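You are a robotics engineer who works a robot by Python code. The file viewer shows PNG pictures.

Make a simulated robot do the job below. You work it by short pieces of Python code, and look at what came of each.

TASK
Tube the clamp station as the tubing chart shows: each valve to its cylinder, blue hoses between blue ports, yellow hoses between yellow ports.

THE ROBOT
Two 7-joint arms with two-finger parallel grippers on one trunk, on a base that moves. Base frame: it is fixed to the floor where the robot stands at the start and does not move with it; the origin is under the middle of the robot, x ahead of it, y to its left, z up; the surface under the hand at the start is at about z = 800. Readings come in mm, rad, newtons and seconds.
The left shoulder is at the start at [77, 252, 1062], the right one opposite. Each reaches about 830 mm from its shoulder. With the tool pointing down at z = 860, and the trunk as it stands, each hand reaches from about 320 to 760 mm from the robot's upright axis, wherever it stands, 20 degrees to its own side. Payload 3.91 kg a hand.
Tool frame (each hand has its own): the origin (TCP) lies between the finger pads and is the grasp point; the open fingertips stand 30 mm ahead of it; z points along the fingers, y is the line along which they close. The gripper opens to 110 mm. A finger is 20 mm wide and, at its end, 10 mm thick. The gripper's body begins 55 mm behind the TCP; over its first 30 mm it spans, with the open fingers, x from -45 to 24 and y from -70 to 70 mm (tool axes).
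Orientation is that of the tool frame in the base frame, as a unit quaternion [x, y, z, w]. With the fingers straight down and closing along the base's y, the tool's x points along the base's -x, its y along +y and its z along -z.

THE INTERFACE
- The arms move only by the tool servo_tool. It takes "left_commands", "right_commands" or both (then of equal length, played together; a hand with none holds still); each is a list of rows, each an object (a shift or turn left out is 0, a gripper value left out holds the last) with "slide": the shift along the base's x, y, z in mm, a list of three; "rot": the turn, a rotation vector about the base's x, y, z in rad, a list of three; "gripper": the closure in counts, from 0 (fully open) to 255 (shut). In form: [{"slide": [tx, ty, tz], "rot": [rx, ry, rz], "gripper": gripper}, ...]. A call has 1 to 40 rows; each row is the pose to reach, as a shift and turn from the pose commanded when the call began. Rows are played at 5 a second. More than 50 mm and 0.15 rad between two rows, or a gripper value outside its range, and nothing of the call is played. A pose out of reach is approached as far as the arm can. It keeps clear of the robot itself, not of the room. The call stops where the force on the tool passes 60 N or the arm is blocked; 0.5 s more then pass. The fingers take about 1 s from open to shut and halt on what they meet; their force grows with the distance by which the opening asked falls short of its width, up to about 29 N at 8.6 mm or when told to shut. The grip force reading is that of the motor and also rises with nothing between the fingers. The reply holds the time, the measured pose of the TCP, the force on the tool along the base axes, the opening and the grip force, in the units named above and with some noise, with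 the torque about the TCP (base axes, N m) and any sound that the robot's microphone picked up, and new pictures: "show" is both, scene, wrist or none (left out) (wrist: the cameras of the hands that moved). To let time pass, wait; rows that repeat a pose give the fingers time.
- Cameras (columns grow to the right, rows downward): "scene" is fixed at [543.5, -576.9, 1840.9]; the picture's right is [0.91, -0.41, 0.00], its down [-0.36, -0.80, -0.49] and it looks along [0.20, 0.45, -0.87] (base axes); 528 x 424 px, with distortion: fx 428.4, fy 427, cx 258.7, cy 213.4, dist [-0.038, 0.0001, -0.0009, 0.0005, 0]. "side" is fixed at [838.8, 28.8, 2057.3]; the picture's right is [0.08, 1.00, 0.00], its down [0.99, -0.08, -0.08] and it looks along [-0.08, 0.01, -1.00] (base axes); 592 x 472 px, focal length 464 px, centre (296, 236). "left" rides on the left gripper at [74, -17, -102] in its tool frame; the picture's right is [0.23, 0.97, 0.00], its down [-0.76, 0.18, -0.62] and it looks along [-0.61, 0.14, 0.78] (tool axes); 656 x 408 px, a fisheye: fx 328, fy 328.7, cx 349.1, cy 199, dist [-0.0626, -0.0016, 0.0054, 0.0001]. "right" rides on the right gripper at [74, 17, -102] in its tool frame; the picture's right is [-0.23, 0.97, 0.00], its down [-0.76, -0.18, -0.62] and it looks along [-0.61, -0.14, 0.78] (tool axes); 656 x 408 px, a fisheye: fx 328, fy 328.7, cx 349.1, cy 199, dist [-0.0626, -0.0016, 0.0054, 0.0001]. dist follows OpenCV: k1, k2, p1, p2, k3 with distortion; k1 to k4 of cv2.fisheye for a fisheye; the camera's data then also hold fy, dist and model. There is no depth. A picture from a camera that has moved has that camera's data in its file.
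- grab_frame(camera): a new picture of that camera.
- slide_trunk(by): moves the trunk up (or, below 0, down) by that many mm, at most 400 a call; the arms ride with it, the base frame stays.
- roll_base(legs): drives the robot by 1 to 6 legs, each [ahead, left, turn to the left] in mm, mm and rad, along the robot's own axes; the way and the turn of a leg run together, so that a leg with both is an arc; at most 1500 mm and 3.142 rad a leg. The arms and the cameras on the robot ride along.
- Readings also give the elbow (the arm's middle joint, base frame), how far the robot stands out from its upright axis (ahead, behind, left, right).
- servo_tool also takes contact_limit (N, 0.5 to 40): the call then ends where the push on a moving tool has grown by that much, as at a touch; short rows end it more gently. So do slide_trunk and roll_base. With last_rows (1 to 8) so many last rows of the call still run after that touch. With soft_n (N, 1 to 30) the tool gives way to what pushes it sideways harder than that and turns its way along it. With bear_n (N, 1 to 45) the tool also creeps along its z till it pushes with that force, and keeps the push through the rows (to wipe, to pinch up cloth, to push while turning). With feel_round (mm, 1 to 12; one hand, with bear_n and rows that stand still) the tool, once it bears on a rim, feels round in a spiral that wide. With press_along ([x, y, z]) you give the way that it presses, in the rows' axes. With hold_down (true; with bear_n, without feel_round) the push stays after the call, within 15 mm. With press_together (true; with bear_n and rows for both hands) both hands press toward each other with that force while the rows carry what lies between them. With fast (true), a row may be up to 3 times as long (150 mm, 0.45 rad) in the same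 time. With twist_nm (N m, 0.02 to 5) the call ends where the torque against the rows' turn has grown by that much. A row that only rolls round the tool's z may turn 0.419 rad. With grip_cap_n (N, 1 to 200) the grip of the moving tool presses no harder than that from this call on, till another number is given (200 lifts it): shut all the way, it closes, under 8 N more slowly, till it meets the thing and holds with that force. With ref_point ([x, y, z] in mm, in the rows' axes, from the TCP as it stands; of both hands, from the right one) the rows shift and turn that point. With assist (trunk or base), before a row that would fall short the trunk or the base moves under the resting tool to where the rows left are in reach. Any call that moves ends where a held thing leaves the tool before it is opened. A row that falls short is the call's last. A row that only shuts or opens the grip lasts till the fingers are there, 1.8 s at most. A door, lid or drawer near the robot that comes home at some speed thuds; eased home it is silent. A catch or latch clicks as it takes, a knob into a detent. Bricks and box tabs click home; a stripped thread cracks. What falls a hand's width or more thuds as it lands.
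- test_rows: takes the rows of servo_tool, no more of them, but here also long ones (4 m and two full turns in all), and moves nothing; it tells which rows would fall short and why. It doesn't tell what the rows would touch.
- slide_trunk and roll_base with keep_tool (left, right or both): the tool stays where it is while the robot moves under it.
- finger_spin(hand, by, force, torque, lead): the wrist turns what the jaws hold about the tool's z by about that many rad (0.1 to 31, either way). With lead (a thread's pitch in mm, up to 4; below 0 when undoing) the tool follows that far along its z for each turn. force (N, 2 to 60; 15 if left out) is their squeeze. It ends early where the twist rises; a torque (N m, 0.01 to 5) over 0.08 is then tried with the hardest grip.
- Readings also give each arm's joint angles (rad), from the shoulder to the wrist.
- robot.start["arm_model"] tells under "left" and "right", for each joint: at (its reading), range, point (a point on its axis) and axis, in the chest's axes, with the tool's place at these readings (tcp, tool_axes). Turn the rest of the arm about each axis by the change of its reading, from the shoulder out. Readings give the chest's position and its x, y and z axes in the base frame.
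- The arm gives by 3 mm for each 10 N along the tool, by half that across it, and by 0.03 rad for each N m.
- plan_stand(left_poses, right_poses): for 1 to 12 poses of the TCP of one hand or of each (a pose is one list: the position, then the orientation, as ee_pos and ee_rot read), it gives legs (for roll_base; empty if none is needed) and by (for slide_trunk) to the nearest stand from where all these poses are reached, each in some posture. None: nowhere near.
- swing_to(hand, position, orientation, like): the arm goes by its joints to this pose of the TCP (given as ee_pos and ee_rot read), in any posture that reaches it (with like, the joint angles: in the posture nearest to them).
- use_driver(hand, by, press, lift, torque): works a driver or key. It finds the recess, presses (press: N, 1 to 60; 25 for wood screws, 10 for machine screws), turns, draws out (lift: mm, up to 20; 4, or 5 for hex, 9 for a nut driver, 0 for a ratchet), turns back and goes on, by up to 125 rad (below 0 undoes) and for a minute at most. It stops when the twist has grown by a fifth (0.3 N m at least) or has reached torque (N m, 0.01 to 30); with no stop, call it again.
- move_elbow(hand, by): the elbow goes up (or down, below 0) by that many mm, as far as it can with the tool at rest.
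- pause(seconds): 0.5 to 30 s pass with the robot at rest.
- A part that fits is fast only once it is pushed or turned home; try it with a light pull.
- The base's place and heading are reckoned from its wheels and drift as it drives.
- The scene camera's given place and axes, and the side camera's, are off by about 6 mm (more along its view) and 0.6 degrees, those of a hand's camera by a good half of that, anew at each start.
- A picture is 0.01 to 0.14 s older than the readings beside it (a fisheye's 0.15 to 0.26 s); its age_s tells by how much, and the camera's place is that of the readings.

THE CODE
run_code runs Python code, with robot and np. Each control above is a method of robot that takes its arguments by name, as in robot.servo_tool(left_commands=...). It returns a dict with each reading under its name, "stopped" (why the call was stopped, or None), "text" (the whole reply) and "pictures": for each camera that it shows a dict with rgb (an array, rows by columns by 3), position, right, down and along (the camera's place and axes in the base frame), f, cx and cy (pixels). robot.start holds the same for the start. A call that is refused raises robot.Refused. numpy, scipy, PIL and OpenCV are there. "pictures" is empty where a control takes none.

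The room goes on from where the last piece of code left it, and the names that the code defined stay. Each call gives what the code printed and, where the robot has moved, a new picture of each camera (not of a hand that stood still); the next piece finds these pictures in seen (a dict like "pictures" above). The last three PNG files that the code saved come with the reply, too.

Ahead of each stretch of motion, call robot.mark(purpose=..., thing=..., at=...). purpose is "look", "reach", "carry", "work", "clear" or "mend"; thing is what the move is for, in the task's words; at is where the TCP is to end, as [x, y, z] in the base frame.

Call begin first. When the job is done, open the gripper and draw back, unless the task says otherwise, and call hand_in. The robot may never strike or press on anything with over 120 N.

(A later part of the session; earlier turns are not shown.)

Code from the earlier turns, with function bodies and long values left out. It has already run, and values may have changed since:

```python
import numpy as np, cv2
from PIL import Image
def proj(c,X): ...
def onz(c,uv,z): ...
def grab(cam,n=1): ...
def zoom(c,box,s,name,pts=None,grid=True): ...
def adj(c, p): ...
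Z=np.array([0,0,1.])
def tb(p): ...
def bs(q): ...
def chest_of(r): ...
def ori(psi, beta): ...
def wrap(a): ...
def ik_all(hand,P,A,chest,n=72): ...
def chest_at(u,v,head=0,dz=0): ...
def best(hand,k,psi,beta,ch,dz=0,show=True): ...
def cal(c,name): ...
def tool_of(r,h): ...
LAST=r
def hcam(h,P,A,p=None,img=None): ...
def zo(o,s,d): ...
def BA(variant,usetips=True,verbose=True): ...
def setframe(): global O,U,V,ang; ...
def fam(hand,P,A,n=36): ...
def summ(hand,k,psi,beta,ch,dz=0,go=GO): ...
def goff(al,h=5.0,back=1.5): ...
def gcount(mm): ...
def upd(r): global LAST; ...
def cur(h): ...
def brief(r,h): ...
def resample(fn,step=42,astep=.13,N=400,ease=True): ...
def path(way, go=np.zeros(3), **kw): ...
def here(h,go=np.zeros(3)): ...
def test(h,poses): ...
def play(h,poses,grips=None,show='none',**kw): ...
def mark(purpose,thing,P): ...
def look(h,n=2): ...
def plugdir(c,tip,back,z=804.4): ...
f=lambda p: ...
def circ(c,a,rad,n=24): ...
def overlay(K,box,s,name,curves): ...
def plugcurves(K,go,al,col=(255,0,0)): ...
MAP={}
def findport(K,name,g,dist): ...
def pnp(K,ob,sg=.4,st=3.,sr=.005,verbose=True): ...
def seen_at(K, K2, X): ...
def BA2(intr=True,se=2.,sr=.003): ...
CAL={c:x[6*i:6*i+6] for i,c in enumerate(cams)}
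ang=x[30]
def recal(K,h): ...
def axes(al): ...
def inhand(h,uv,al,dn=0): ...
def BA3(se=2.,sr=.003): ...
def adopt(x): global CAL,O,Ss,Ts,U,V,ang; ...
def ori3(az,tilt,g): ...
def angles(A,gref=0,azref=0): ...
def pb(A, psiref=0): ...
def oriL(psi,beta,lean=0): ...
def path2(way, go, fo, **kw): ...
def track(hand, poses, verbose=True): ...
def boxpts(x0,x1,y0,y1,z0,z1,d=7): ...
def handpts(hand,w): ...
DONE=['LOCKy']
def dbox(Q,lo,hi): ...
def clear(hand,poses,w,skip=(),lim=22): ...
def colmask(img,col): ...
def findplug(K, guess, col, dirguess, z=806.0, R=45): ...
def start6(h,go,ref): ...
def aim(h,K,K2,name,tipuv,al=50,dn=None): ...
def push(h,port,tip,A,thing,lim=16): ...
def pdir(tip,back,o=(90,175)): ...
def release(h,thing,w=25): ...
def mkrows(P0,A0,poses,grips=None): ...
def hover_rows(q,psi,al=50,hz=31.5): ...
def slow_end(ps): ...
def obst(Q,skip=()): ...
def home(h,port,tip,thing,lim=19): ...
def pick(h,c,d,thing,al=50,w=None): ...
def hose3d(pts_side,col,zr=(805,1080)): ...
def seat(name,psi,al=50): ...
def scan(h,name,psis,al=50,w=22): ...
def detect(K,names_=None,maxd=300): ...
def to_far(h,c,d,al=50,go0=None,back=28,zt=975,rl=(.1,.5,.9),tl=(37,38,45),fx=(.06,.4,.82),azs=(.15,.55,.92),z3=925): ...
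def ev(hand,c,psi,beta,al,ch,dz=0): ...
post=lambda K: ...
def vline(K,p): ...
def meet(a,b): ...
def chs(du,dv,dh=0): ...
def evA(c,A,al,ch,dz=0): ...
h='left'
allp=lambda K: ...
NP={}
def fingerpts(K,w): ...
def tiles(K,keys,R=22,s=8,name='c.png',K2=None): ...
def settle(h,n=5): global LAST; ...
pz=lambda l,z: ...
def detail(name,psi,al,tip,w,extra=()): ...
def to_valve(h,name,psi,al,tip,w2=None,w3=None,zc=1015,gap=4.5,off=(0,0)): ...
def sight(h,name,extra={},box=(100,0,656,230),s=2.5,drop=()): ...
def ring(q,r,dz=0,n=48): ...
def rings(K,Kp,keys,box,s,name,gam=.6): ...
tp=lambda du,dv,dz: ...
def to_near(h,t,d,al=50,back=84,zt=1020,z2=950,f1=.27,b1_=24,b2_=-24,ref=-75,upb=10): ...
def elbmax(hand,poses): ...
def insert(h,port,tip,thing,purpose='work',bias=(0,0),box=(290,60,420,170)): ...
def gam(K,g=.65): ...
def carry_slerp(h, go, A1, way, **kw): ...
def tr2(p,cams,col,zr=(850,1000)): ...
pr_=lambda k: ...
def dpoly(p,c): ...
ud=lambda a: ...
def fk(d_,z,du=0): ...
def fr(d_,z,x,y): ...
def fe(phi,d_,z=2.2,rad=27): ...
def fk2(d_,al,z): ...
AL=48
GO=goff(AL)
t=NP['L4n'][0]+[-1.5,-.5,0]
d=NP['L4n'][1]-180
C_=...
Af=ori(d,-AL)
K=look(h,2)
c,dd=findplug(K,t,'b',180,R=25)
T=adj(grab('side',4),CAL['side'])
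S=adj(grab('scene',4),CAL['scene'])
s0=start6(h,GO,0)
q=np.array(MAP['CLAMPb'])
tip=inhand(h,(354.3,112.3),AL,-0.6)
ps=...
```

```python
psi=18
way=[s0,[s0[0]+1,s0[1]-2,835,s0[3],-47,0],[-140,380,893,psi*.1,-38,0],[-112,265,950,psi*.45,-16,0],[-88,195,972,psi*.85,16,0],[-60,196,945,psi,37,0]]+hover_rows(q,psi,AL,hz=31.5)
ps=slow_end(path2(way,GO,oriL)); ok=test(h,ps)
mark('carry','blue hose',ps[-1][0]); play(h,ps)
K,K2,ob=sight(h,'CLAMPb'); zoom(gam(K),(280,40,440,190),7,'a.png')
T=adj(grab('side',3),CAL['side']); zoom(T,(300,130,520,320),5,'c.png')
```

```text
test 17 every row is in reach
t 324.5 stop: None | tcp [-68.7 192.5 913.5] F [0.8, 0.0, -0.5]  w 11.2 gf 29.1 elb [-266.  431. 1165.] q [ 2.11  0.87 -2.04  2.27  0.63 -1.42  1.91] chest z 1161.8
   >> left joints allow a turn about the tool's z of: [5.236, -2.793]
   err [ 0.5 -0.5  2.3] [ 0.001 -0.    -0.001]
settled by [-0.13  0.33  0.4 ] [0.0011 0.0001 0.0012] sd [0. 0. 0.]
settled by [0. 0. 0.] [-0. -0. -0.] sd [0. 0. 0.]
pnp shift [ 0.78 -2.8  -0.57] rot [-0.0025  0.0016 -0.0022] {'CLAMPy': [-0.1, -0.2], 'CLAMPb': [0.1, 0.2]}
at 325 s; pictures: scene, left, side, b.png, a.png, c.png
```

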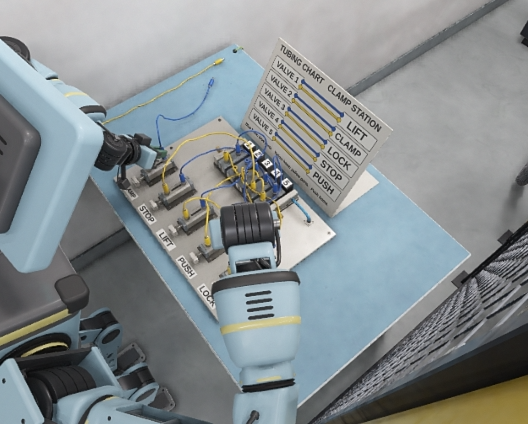

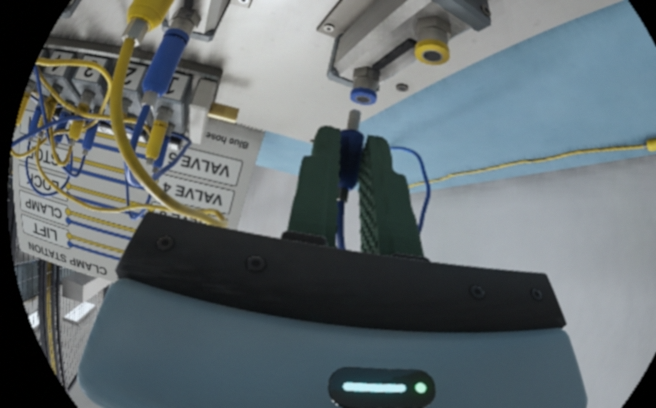

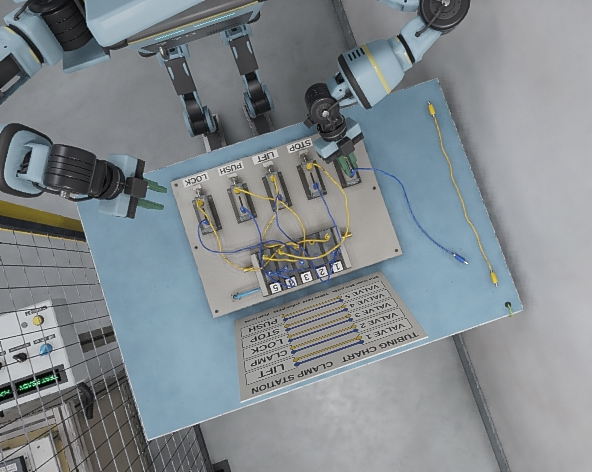

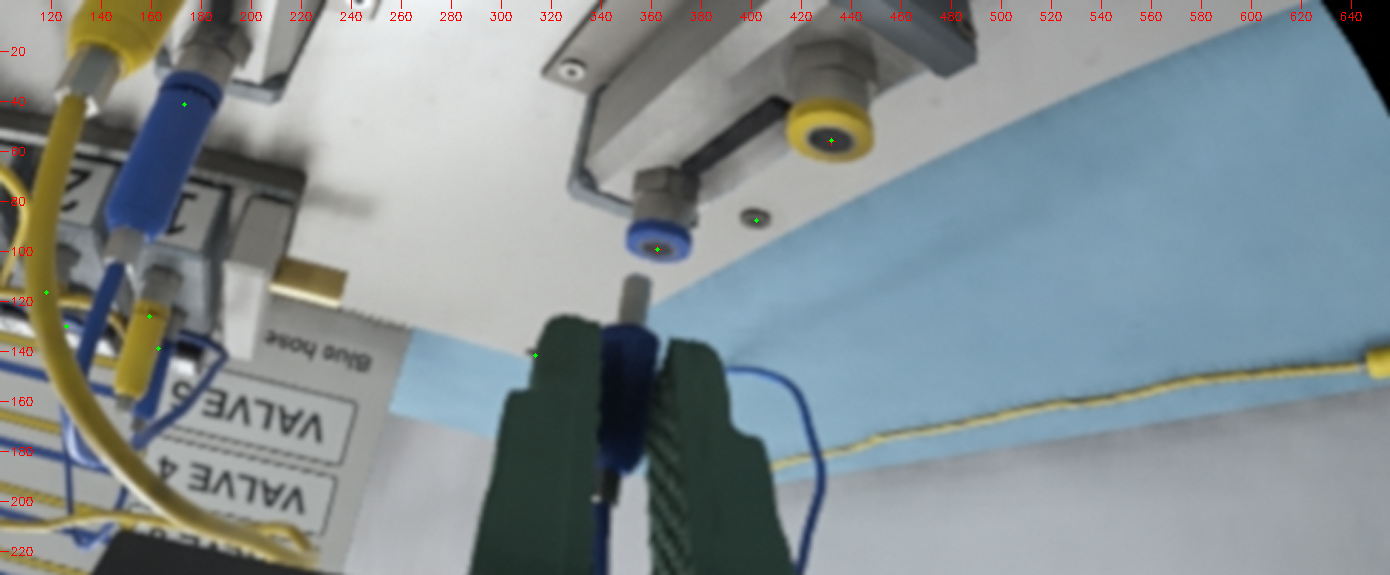

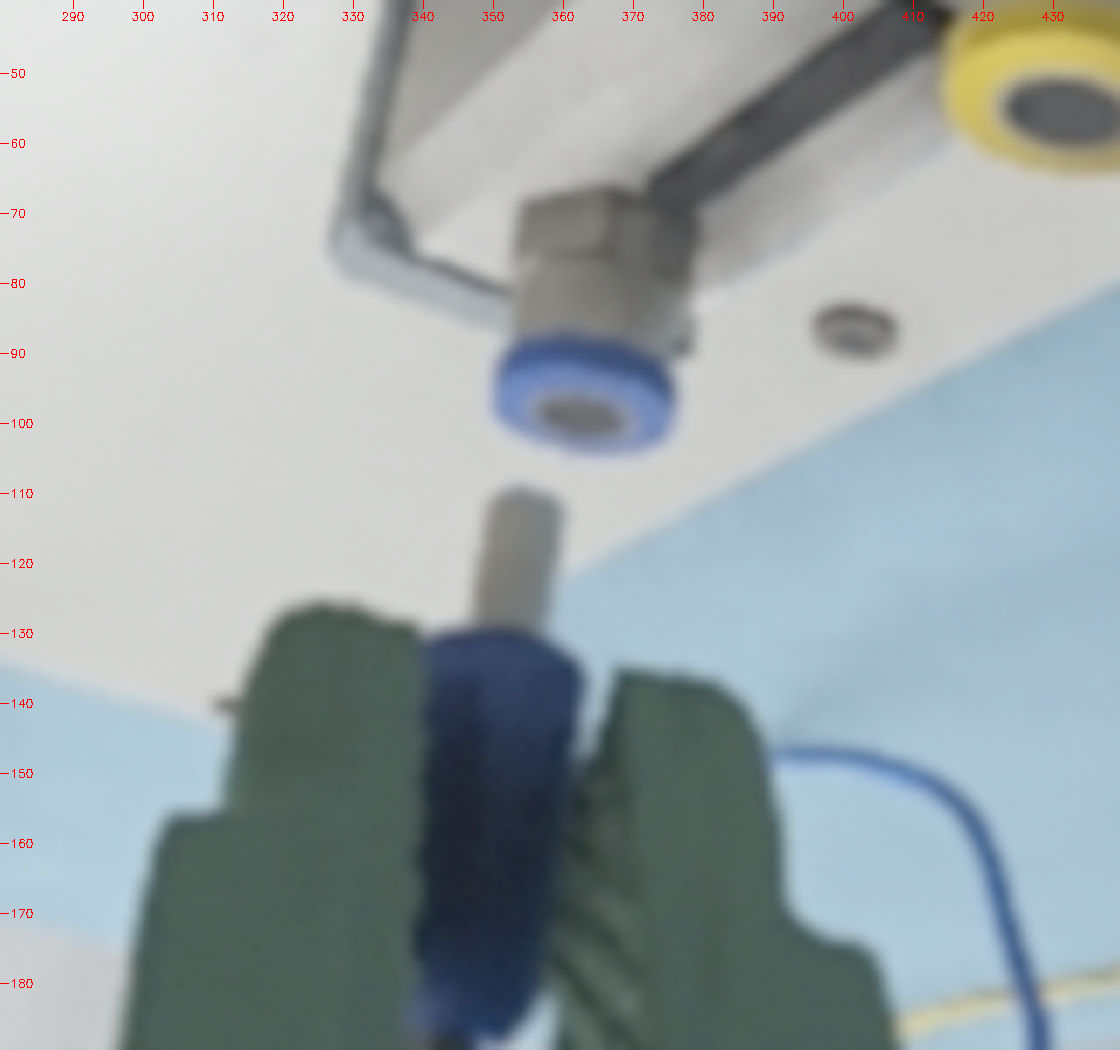

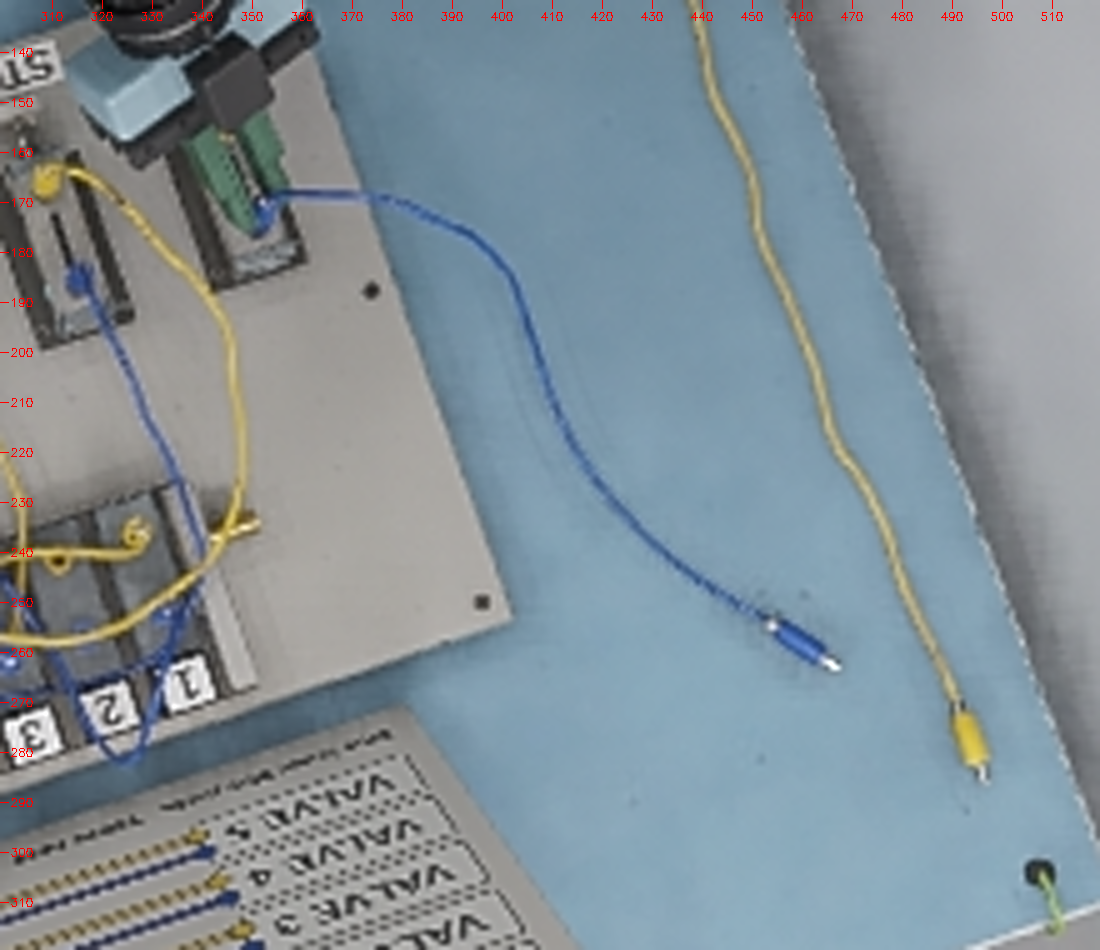

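```python
ob.update({'sml':(401.8,86.9),'STOPb':(174.0,41.3),'1y':(159.8,126.0)})
K2=pnp(K,ob,sg=.5); port,tip=aim(h,K,K2,'CLAMPb',(354.3,111.8),AL)
snap,K=insert(h,port,tip,'blue hose',box=(290,70,420,190))
if snap: DONE.append('CLAMPb')
T=adj(grab('side',4),CAL['side']); cf,df=findplug(T,tb(onz(T,(459.5,258.5),806)[0]),'b',40)
```

```text
pnp shift [ 0.29 -3.19 -0.39] rot [-0.0042  0.0014 -0.0011] {'CLAMPy': [-0.2, -0.2], 'CLAMPb': [0.3, -0.0], 'sml': [0.1, 0.4], 'STOPb': [-0.0, 0.1], '1y': [-0.2, -0.1]}
tip in tool [12.17 -0.15 47.38] tip - port [ 1.36 -2.97  8.03]
t 326.2 stop: None | tcp [-69.2 193.6 900.7] F [0.9, -1.2, 8.4]  w 11.2 gf 29.1 elb [-267.  434. 1154.] q [ 2.08  0.87 -2.05  2.26  0.57 -1.4   1.93] chest z 1162.0
   >> left joints allow a turn about the tool's z of: [5.236, -2.793]
tip - port [ 1.48 -2.41 -4.87]
t 327.9 stop: stopped in row 5 (left hand): the force on the tool changed by as much as was asked; the commanded pose now lies on the row's line, as far along as the tool got | tcp [-70.6 195.1 893.9] F [-0.3, -0.9, 2.9]  w 11.2 gf 29.4 elb [-264.  428. 1153.] q [ 2.07  0.86 -2.07  2.25  0.55 -1.4   1.94] chest z 1162.2
   >> left joints allow a turn about the tool's z of: [5.236, -2.793]
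   >> heard: snap
   >> stopped in row 5 (left hand): the force on the tool changed by as much as was asked; the commanded pose now lies on the row's line, as far along as the tool got
tip - port [  0.26  -0.74 -11.55]
SNAP True
Traceback (most recent call last):
  File "code172", line 5, in <module>
    T=adj(grab('side',4),CAL['side']); cf,df=findplug(T,tb(onz(T,(459.5,258.5),806)[0]),'b',40)
                                             ~~~~~~~~^^^^^^^^^^^^^^^^^^^^^^^^^^^^^^^^^^^^^^^^^^
  File "code34", line 16, in findplug
    p=min(c,key=lambda t:t[0])[1]; mu=p.mean(0); w,e=np.linalg.eigh(np.cov(p.T)); d=e[:,1]
      ~~~^^^^^^^^^^^^^^^^^^^^^
ValueError: min() iterable argument is empty
at 328 s; pictures: scene, left, side, a.png
```

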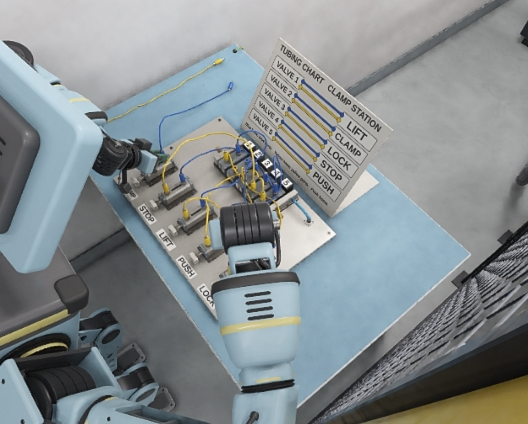

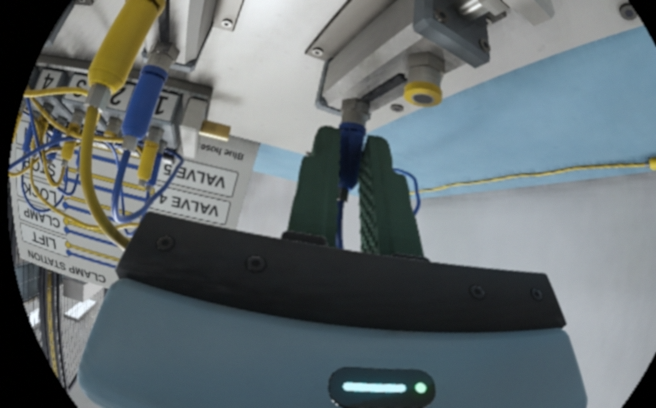

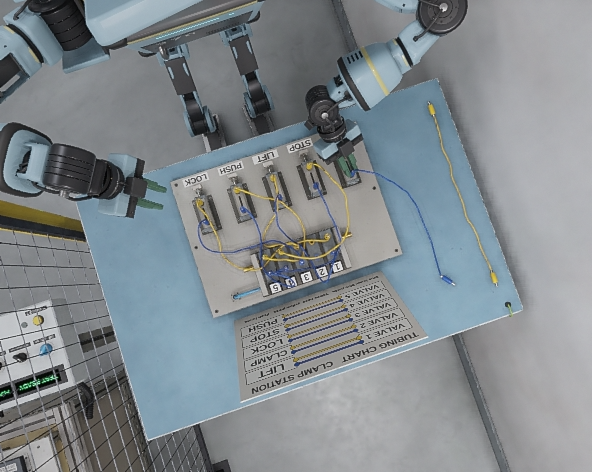

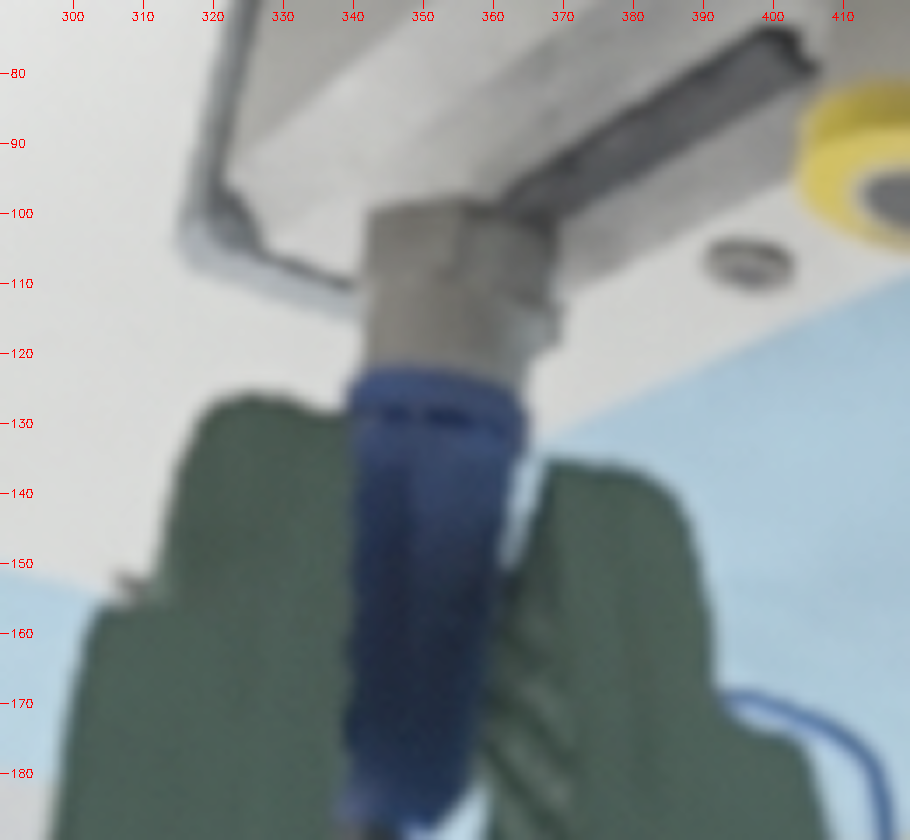

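```python
T=adj(grab('side',4),CAL['side']); S=adj(grab('scene',4),CAL['scene'])
Image.fromarray(cv2.resize(T['rgb'],None,fx=2,fy=2,interpolation=cv2.INTER_CUBIC)).save('a.png')
Image.fromarray(cv2.resize(S['rgb'],None,fx=2,fy=2,interpolation=cv2.INTER_CUBIC)).save('b.png')
print(LAST['text'])
```

```text
t: 327.9
left_ee_pos: [569.1, 200.0, 893.9]
left_ee_rot: [-0.254, 0.895, 0.099, 0.354]
left_force: [-0.3, -0.9, 2.9]
left_moment: [0.0, 0.0, -0.03]
left_grip_width: 11.2
left_finger_force: 29.4
left_joint angles: [2.066, 0.864, -2.066, 2.251, 0.552, -1.403, 1.941]
left_elbow: [326.4, 380.2, 1152.8]
right_ee_pos: [656.4, -236.0, 1142.0]
right_ee_rot: [-0.596, 0.771, 0.138, 0.176]
right_force: [0.2, 0.5, 0.6]
right_moment: [0.01, -0.01, 0.02]
right_grip_width: 24.4
right_finger_force: 0.0
right_joint angles: [2.503, 0.979, -1.67, 1.995, 1.967, -1.288, -0.031]
right_elbow: [523.0, -597.1, 1249.7]
left joints allow a turn about the tool's z of: [5.236, -2.793]
trunk travel left (down, up): [-415.0, 99.0]
robot x, y, heading: [161.0, -164.3, 0.254]
stands out: [519.0, 285.0, 562.0, 580.0]
chest position: [198.2, -152.4, 1162.2]
chest axes: [[0.8766, 0.2249, -0.4254], [-0.2484, 0.9687, 0.0002], [0.4121, 0.1055, 0.905]]
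heard: snap
stopped in row 5 (left hand): the force on the tool changed by as much as was asked; the commanded pose now lies on the row's line, as far along as the tool got
at 328 s; pictures: a.png, b.png
```

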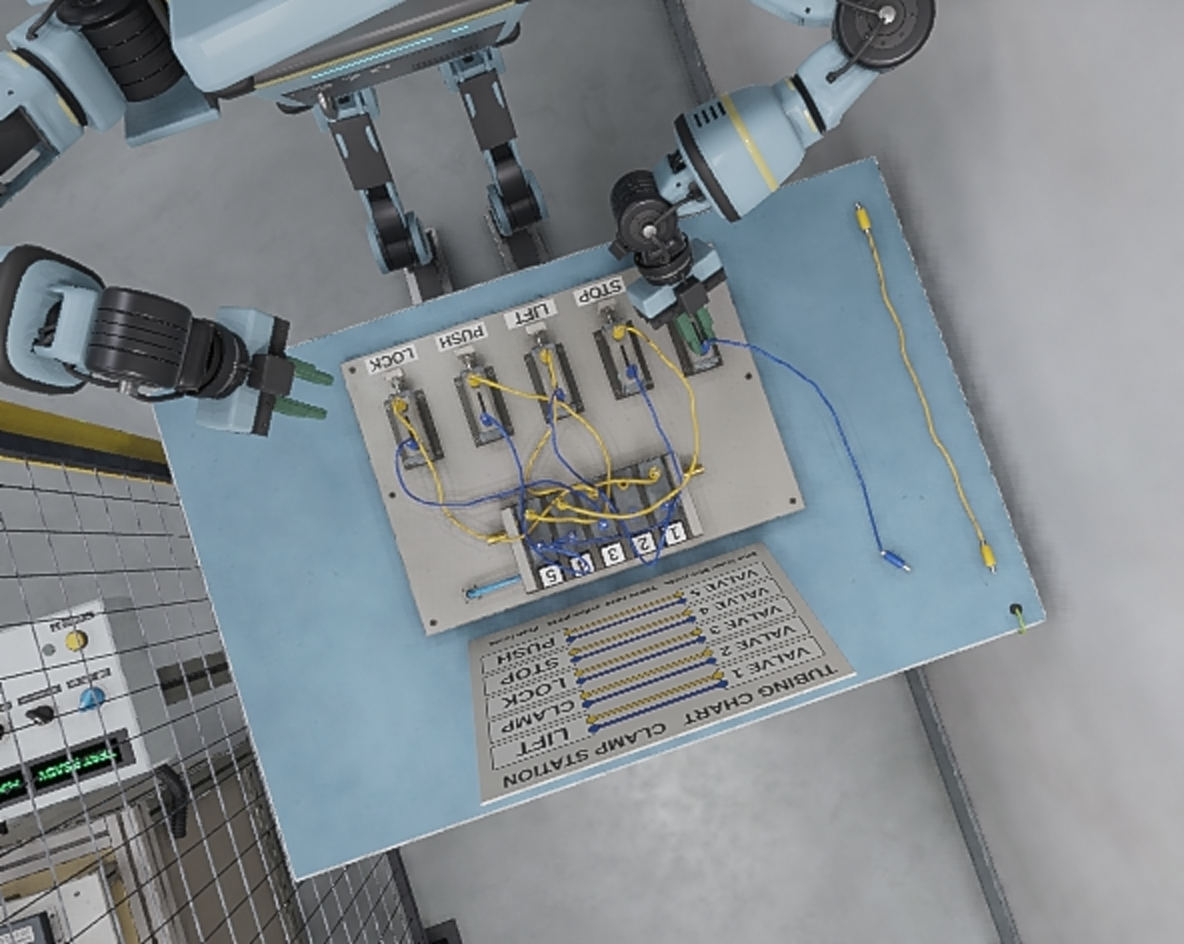

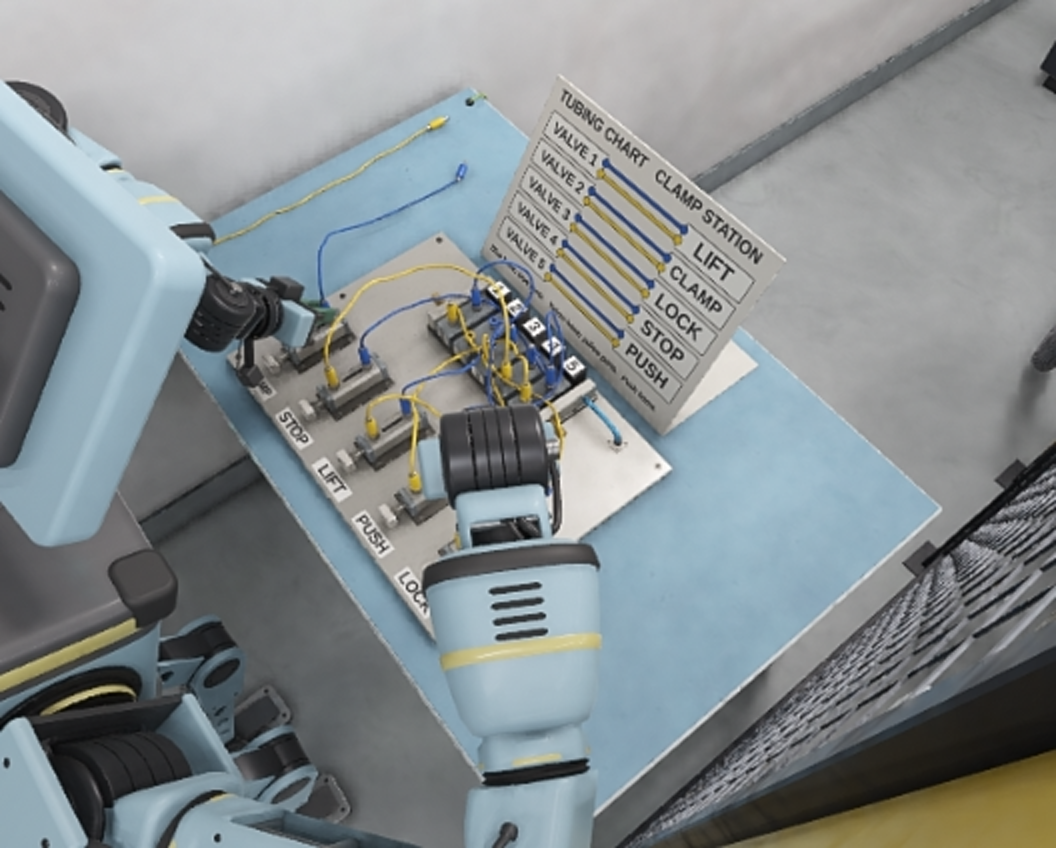

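```python
h='left'
r=release(h,'blue hose',24); brief(r,h)
T=adj(grab('side',4),CAL['side']); S=adj(grab('scene',4),CAL['scene'])
c,d=findplug(T,tb(onz(T,(448,280),806)[0]),'b',35)
c5,d5=findplug(T,[-159,483,806],'y',180)
c5f,d5f=findplug(T,[334,482,806],'y',0)
zoom(T,(400,230,520,320),8,'a.png')
zoom(S,(190,45,270,115),10,'b.png')
chn=chest_of(LAST)
for dh in (0,-7,-10,-14,-18):
    ch=chs(0,0,dh)
    print(dh,[ (al,dd,evA(c,ori3(dd,al,180),al,ch)) for al in (50,55) for dd in (round(d),round(d)-10,round(d)-20)])
```

```text
t 328.4 stop: None | tcp [-71.2 195.3 893.3] F [-0.8, -0.4, -0.6] [-0.28, -0.03, 1.13] w 24.4 gf 0.1 elb [-266.  430. 1151.] q [ 2.07  0.87 -2.06  2.25  0.56 -1.4   1.93] chest z 1162.3
   >> left joints allow a turn about the tool's z of: [5.236, -2.793]
plug at [298.2 359.9] dir 40.9 / 38.0 len 26.2 wid 13.0
plug at [-159.   481.8] dir 178.3 / 178.7 len 29.8 wid 15.0
plug at [334.2 482.9] dir 0.8 / 1.0 len 29.3 wid 14.1
0 [(50, 39, 'NONE'), (50, 29, 'NONE'), (50, 19, 'NONE'), (55, 39, 'NONE'), (55, 29, 'NONE'), (55, 19, 'NONE')]
-7 [(50, 39, 'NONE'), (50, 29, 'NONE'), (50, 19, 'NONE'), (55, 39, 'NONE'), (55, 29, 'NONE'), (55, 19, 'NONE')]
-10 [(50, 39, 'NONE'), (50, 29, 'NONE'), (50, 19, 'NONE'), (55, 39, 'NONE'), (55, 29, 'NONE'), (55, 19, '0.33/249-272')]
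-14 [(50, 39, 'NONE'), (50, 29, '0.40/238-267'), (50, 19, '0.52/257-299'), (55, 39, 'NONE'), (55, 29, '0.51/238-281'), (55, 19, '0.61/257-310')]
-18 [(50, 39, '0.46/226-260'), (50, 29, '0.63/246-299'), (50, 19, '0.70/264-321'), (55, 39, '0.54/225-269'), (55, 29, '0.70/252-306'), (55, 19, '0.76/271-329')]
at 328 s; pictures: scene, left, side, a.png, b.png
```

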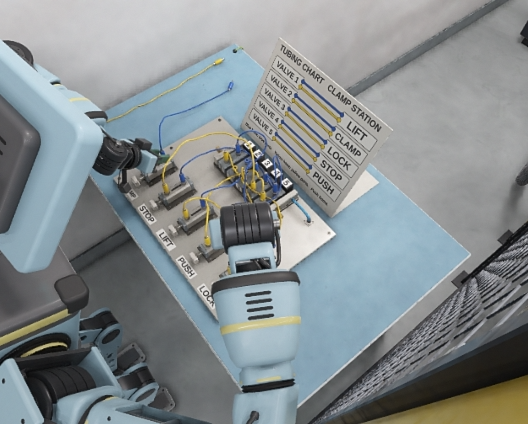

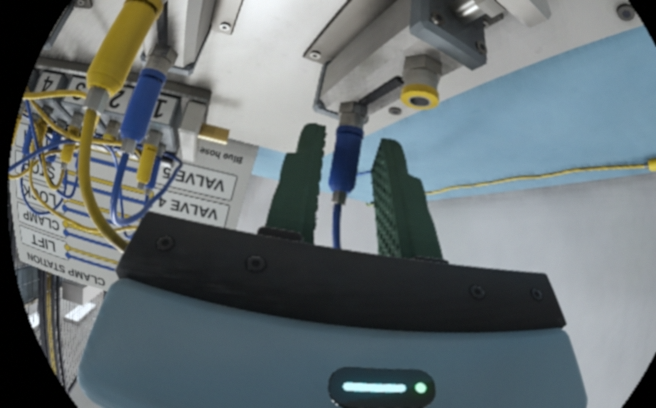

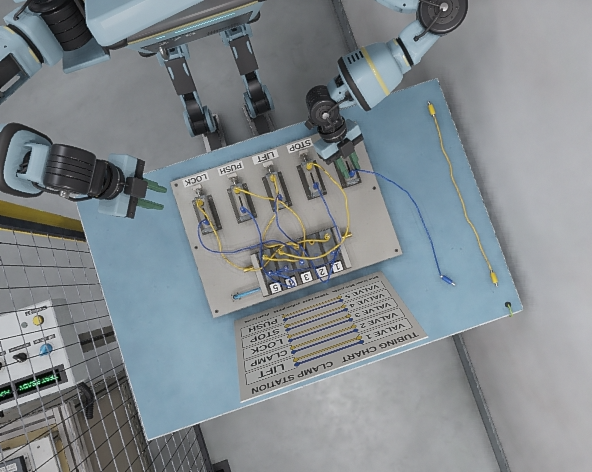

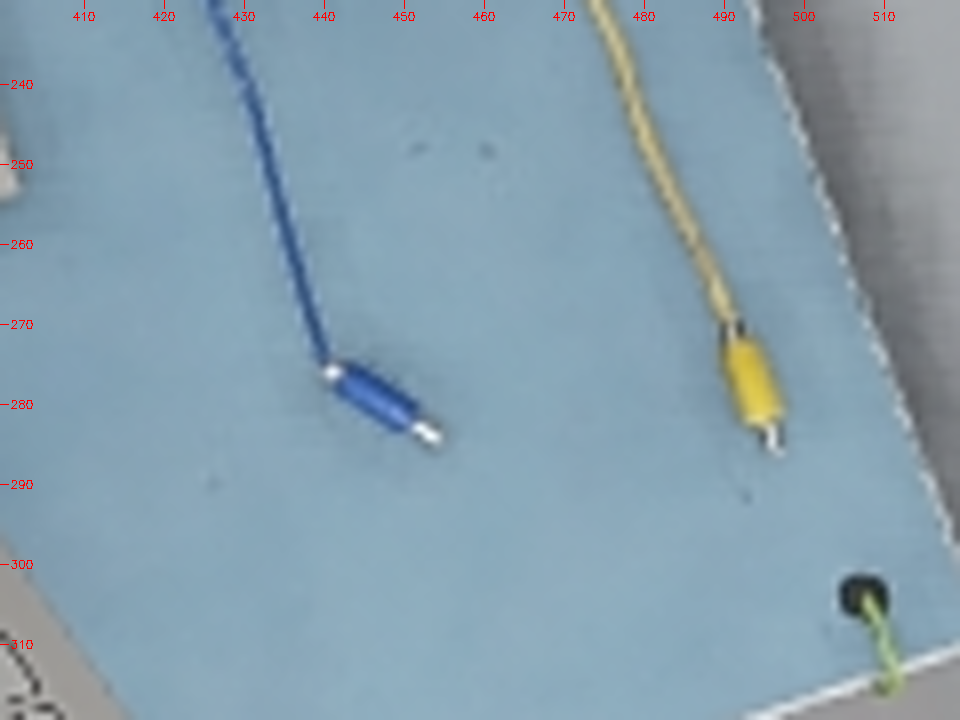

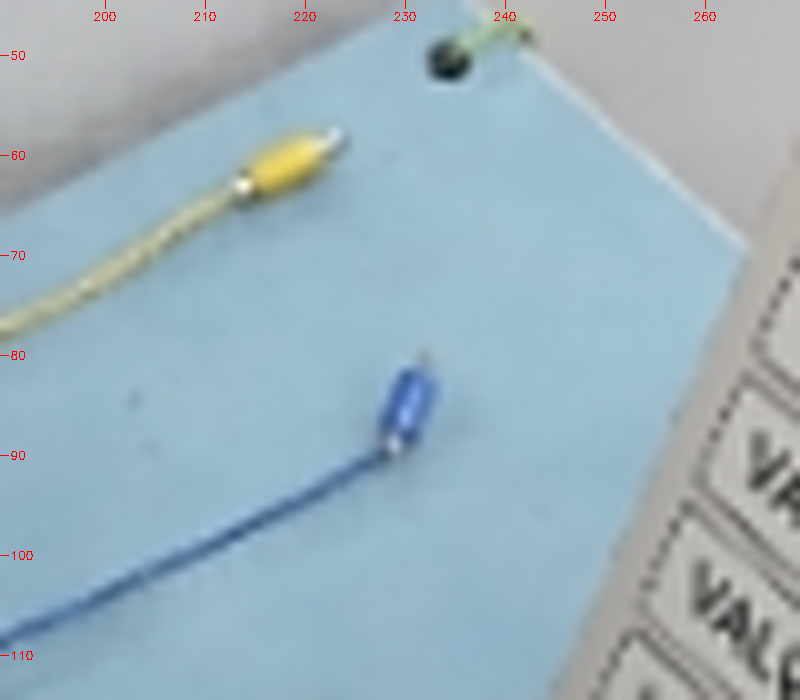

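```python
def tri2(pa,pb):
    X=[]
    P1,P2=onz(T,pa,0)[0],onz(S,pb,0)[0]; o1,o2=np.array(T['position']),np.array(S['position']); d1=P1-o1; d2=P2-o2
    t=np.linalg.lstsq(np.c_[d1,-d2],o2-o1,rcond=None)[0]; a=o1+d1*t[0]; b=o2+d2*t[1]; return tb((a+b)/2).round(0),np.linalg.norm(a-b).round(0)
print('ang',np.degrees(ang),'left knee',tri2((257,101),(107,331)),'right knee',tri2((199,122),(133,381)))
print('table corners',[tb(onz(T,p,800)[0]).round(0) for p in [(437,79),(77,203),(522,310),(149,440)]])
def evP(P,A,ch):
    sols=[s for s in ik_all('left',P,A,ch,72) if s[0][5]<.3 and s[0][2]<0 and s[0][0]>.5]
    if not sols: return 'NONE'
    vs=[tb(s[2])[1] for s in sols]; return '%.2f/%d-%d'%(max(s[1] for s in sols),min(vs),max(vs))
def evport(name,psi,al,ch,dz=0):
    A=ori(psi,90-al); tp_=goff(al)+axes(al)[0]*24; return evP(bs(MAP[name])+Z*(dz-5)-A@tp_,A,ch)
print(tip,goff(48)+axes(48)[0]*24)
for du,dv,dh in [(0,0,0),(0,0,-16),(0,0,-18),(0,0,-21),(20,0,-12),(30,0,-10),(20,30,-12),(30,30,-8),(40,0,-8),(0,40,-16),(20,0,-15),(30,-20,-14)]:
    ch=chs(du,dv,dh)
    print((du,dv,dh),'far',evA(c,ori3(39,54,180),54,ch),evA(c,ori3(30,54,180),54,ch),'2b',evport('2b',-86,54,ch),'L5n',evA(c5,ori(179,-46),46,ch),evA(c5,ori(179,-46),46,ch,100),'CLy',evport('CLAMPy',-108,46,ch),evport('CLAMPy',-108,46,ch,60),evport('CLAMPy',20,46,ch),evport('CLAMPy',-30,46,ch),'2y',evport('2y',-86,52,ch))
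```

```text
ang 13.664491955943582 left knee (array([-478.,   45.,  418.]), np.float64(11.0)) right knee (array([-470., -168.,  456.]), np.float64(20.0))
table corners [array([-237.,  530.,  800.]), array([-219., -527.,  800.]), array([443., 528., 800.]), array([ 444., -527.,  800.])]
[12.1709856  -0.15195279 47.38130975] [11.02691229  0.         45.21400168]
(0, 0, 0) far NONE NONE 2b 0.59/185-252 L5n 0.51/486-524 0.37/490-511 CLy 0.69/372-474 0.64/395-480 0.09/273-448 0.16/485-514 2y 0.86/193-317
(0, 0, -16) far 0.38/220-248 0.59/240-291 2b 0.89/209-328 L5n 0.48/427-491 0.25/429-462 CLy 0.11/479-479 0.56/482-484 NONE NONE 2y 0.95/233-363
(0, 0, -18) far 0.53/225-268 0.67/250-302 2b 0.91/227-333 L5n 0.49/435-486 0.24/422-455 CLy 0.53/476-478 0.58/469-483 NONE NONE 2y 0.98/253-366
(0, 0, -21) far 0.66/231-286 0.78/256-314 2b 0.90/234-338 L5n 0.50/440-477 0.24/411-443 CLy 0.57/461-476 0.56/444-479 NONE NONE 2y 0.95/261-369
(20, 0, -12) far 0.48/223-267 0.65/246-305 2b 0.91/201-335 L5n 0.45/423-499 0.27/426-468 CLy 0.64/484-488 0.58/485-492 NONE NONE 2y 0.97/225-369
(30, 0, -10) far 0.52/227-274 0.68/245-310 2b 0.91/198-338 L5n 0.44/421-502 0.29/417-471 CLy 0.62/455-492 0.57/472-496 NONE NONE 2y 0.95/221-372
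(20, 30, -12) far 0.53/241-290 0.70/258-327 2b 0.93/209-348 L5n 0.36/488-530 0.21/464-498 CLy 0.59/474-513 0.54/491-517 NONE NONE 2y 0.98/232-382
(30, 30, -8) far 0.42/237-274 0.63/254-319 2b 0.91/201-345 L5n 0.35/489-538 0.20/484-508 CLy 0.61/443-515 0.55/450-520 NONE NONE 2y 0.98/223-381
(40, 0, -8) far 0.55/227-280 0.70/243-315 2b 0.92/194-341 L5n 0.43/418-505 0.28/415-474 CLy 0.61/443-495 0.56/462-499 NONE NONE 2y 0.99/216-374
(0, 40, -16) far 0.47/240-281 0.66/264-322 2b 0.94/219-346 L5n 0.36/488-532 0.21/461-502 CLy 0.60/510-513 0.55/517-518 NONE NONE 2y 1.00/243-381
(20, 0, -15) far 0.65/234-290 0.77/252-319 2b 0.92/223-342 L5n 0.46/432-491 0.24/431-458 CLy 0.58/486-486 0.55/485-490 NONE NONE 2y 0.97/233-374
(30, -20, -14) far 0.68/226-286 0.79/244-314 2b 0.91/216-338 L5n 0.51/405-472 0.25/415-438 CLy 0.56/471-471 0.56/465-476 NONE NONE 2y 0.95/243-368
at 328 s; pictures: none, as the robot has not moved
```

```python
for du,dv,dh in [(0,0,-19),(15,-10,-17),(20,-15,-15),(30,-20,-14),(35,-15,-11)]:
    ch=chs(du,dv,dh)
    print((du,dv,dh),'far',evA(c,ori3(39,54,180),54,ch),'L5n',evA(c5,ori(179,-46),46,ch),evA(c5,ori(179,-46),46,ch,100))
    print('    CLy',[(p,evport('CLAMPy',p,46,ch),evport('CLAMPy',p,46,ch,50)) for p in (-135,-120,-108,-95,-80,-60,40,60)])
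```

```text
(0, 0, -19) far 0.58/227-275 L5n 0.49/434-483 0.24/419-451
    CLy [(-135, '0.56/418-449', '0.44/433-454'), (-120, '0.60/466-466', '0.55/470-470'), (-108, '0.52/471-478', '0.59/467-481'), (-95, '0.53/467-487', '0.48/457-489'), (-80, '0.40/459-492', '0.35/463-494'), (-60, '0.22/429-495', '0.16/431-494'), (40, 'NONE', 'NONE'), (60, '0.09/304-354', '0.04/314-351')]
(15, -10, -17) far 0.66/231-284 L5n 0.50/424-477 0.24/415-443
    CLy [(-135, '0.54/414-448', '0.43/420-453'), (-120, '0.62/463-464', '0.56/468-468'), (-108, '0.54/469-475', '0.55/465-478'), (-95, '0.52/465-483', '0.47/456-485'), (-80, '0.39/452-488', '0.34/458-489'), (-60, '0.21/421-489', '0.16/428-488'), (40, 'NONE', 'NONE'), (60, '0.07/306-355', '0.01/315-352')]
(20, -15, -15) far 0.62/227-278 L5n 0.51/411-476 0.25/417-444
    CLy [(-135, '0.53/410-446', '0.46/425-451'), (-120, '0.64/459-463', '0.57/467-467'), (-108, '0.55/472-472', '0.57/471-477'), (-95, '0.53/473-482', '0.48/457-484'), (-80, '0.40/459-487', '0.35/452-488'), (-60, '0.22/430-488', '0.17/431-488'), (40, 'NONE', 'NONE'), (60, '0.08/310-348', '0.02/62-354')]
(30, -20, -14) far 0.68/226-286 L5n 0.51/405-472 0.25/415-438
    CLy [(-135, '0.55/408-447', '0.46/424-451'), (-120, '0.65/459-463', '0.58/466-466'), (-108, '0.56/471-471', '0.57/470-475'), (-95, '0.51/471-480', '0.47/456-482'), (-80, '0.39/455-485', '0.34/450-485'), (-60, '0.21/412-485', '0.16/430-484'), (40, 'NONE', 'NONE'), (60, '0.06/311-349', 'NONE')]
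(35, -15, -11) far 0.61/224-281 L5n 0.48/409-484 0.27/410-451
    CLy [(-135, '0.55/418-452', '0.49/424-456'), (-120, '0.63/426-469', '0.57/443-473'), (-108, '0.62/478-480', '0.57/483-483'), (-95, '0.52/486-488', '0.47/483-491'), (-80, '0.39/484-494', '0.34/465-495'), (-60, '0.21/454-496', '0.15/458-496'), (40, 'NONE', 'NONE'), (60, '0.08/304-354', '0.03/30-350')]
at 328 s; pictures: none, as the robot has not moved
```

```python
AL=54; go=goff(AL)
p0,A0=here(h,go); t0=tb(p0); a0=np.array(angles(A0)); bk=tb(p0-A0[:,2]*28+Z*6); print(t0,a0,bk)
Wp=[150,305,935]
way=[[*t0,*a0],[*bk,a0[0],a0[1]-1,a0[2]],[bk[0]+10,bk[1]+8,955,20,37,15],[20,250,985,24,38,85],[115,292,960,28,47,160],[*Wp,30,52,180]]
ps=path2(way,go,ori3); test(h,ps); track(h,ps); print(elbmax(h,ps)); clear(h,ps,24,['CLAMPb'])
for f in (0,.33,.66,1): print(evP(*ps[-1],chs(18*f,-16*f,-15.5*f)))
```

```text
[-50.09646722 202.13535089 877.00865427] [17.9166131  42.28990483 -0.03954359] [-68.02349319 196.33933846 903.72164487]
test 26 every row is in reach
0: elb [-268.  434. 1162.] mg 0.20 jump 0.06 q [ 2.1  0.9 -2.1  2.3  0.6 -1.4  1.9]
3: elb [-284.  445. 1195.] mg 0.23 jump 0.15 q [ 2.2  0.9 -1.9  2.3  0.9 -1.5  1.4]
6: elb [-289.  446. 1210.] mg 0.31 jump 0.15 q [ 2.3  0.9 -2.   2.2  1.  -1.4  1. ]
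9: elb [-290.  445. 1218.] mg 0.41 jump 0.15 q [ 2.4  0.9 -2.   2.1  1.  -1.4  0.5]
12: elb [-286.  441. 1221.] mg 0.52 jump 0.15 q [ 2.4  0.9 -2.   2.   1.  -1.3  0.1]
15: elb [-278.  435. 1219.] mg 0.55 jump 0.14 q [ 2.3  0.9 -2.   1.9  1.  -1.3 -0.3]
18: elb [-268.  427. 1210.] mg 0.55 jump 0.13 q [ 2.3  0.8 -2.   1.8  0.9 -1.2 -0.7]
21: elb [-254.  416. 1197.] mg 0.57 jump 0.12 q [ 2.2  0.8 -2.   1.7  0.9 -1.2 -1.1]
24: elb [-236.  398. 1172.] mg 0.60 jump 0.11 q [ 2.1  0.7 -2.   1.5  0.7 -1.1 -1.4]
25: elb [-233.  394. 1167.] mg 0.61 jump 0.05 q [ 2.1  0.7 -2.   1.5  0.7 -1.1 -1.5]
elbow v 446 (bound 454) margin 0.18 n 26
clearance {}
0.80/229-402
0.77/243-413
0.74/275-420
0.66/324-424
at 328 s; pictures: scene, side
```

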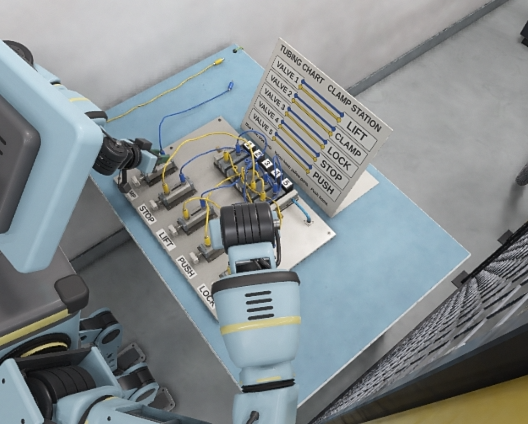

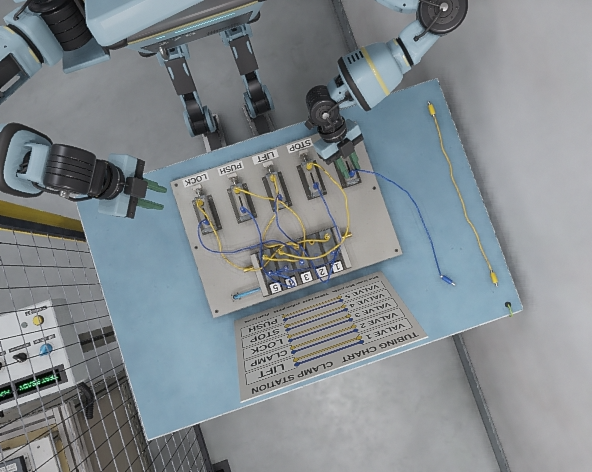

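```python
mark('reach','blue hose',ps[-1][0])
grips=[gcount(24)]*6+[gcount(38)]*(len(ps)-6)
r=play(h,ps,grips)
print(LAST['stands out'],tb(LAST['right_elbow']).round(0))
```

```text
t 334.1 stop: None | tcp [134.2 297.7 957.7] F [0.7, -0.3, -0.2]  w 38.3 gf 0.1 elb [-226.  384. 1195.] q [ 2.23  0.68 -2.15  1.5   0.77 -1.06 -1.42] chest z 1160.5
   >> left joints allow a turn about the tool's z of: [1.745, -6.109]
   err [-0.7  1.5  1.8] [ 0.004  0.001 -0.   ]
[734.0, 285.0, 521.0, 580.0] [-304. -569. 1250.]
at 334 s; pictures: scene, left, side
```

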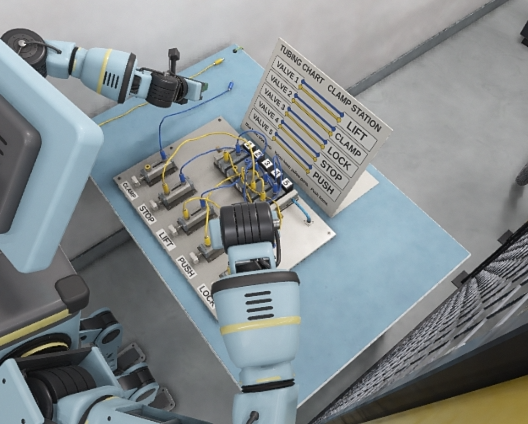

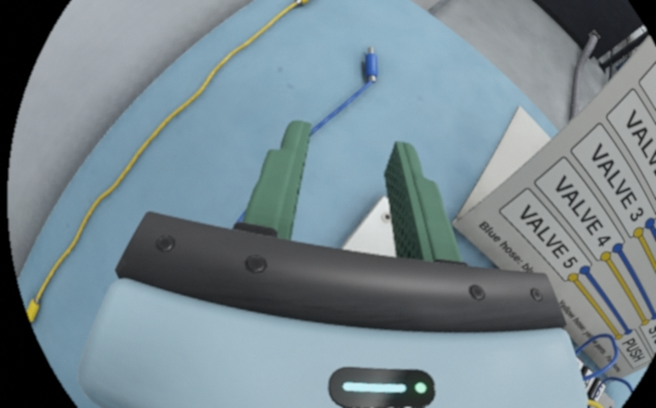

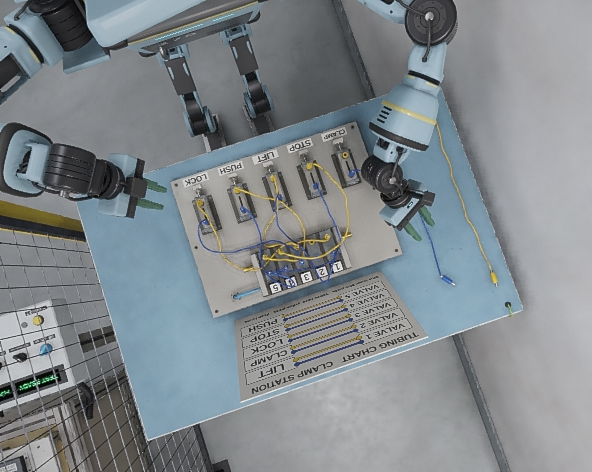

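```python
settle(h,2); K0=look(h,2); c0,d0=findplug(K0,c,'b',39); c5f0,_=c5f,0
mark('reach','blue hose',cur(h)[0])
r=upd(robot.roll_base(legs=[[20,-13,-0.27]],keep_tool='left',contact_limit=10)); print(r['text'])
brief(r,h); print('right elbow',tb(r['right_elbow']).round(0),'right tcp',tb(r['right_ee_pos']).round(0))
settle(h,2); K1=look(h,2); c1,d1=findplug(K1,c,'b',39)
```

```text
settled by [ 1.71 -0.64  0.62] [ 0.0013 -0.0002 -0.0019] sd [0. 0. 0.]
plug at [307.2 366.4] dir 34.6 / 36.3 len 31.2 wid 13.9
t: 336.8
left_ee_pos: [739.7, 347.6, 958.5]
left_ee_rot: [0.833, 0.337, 0.407, -0.165]
left_force: [-0.8, -0.1, 0.0]
left_moment: [0.0, -0.02, 0.0]
left_grip_width: 38.3
left_finger_force: 0.0
left_joint angles: [2.351, 1.234, -2.231, 1.854, 0.607, -1.197, -1.401]
left_elbow: [377.5, 383.8, 1178.8]
right_ee_pos: [640.2, -374.9, 1141.1]
right_ee_rot: [-0.489, 0.843, 0.114, 0.193]
right_force: [-0.4, 0.4, -0.5]
right_moment: [0.02, 0.02, 0.0]
right_grip_width: 24.4
right_finger_force: 0.0
right_joint angles: [2.492, 0.979, -1.66, 1.997, 1.963, -1.29, -0.03]
right_elbow: [421.5, -686.1, 1251.3]
trunk travel left (down, up): [-416.0, 99.0]
robot x, y, heading: [177.8, -175.6, -0.011]
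stands out: [596.0, 285.0, 632.0, 580.0]
chest position: [220.1, -175.3, 1161.6]
chest axes: [[0.9052, -0.0125, -0.4249], [0.0139, 0.9999, 0.0002], [0.4248, -0.0061, 0.9053]]
t 336.8 stop: None | tcp [130.  298.2 958.5] F [-0.8, -0.1, 0.0]  w 38.3 gf 0.0 elb [-213.  419. 1179.] q [ 2.35  1.23 -2.23  1.85  0.61 -1.2  -1.4 ] chest z 1161.6
right elbow [-423. -631. 1251.] right tcp [-137. -380. 1141.]
settled by [ 1.36  1.82 -1.37] [0.0006 0.0004 0.0017] sd [0. 0. 0.]
plug at [299.  364.4] dir 37.0 / 38.0 len 29.3 wid 13.2
at 337 s; pictures: scene, right, left, side
```

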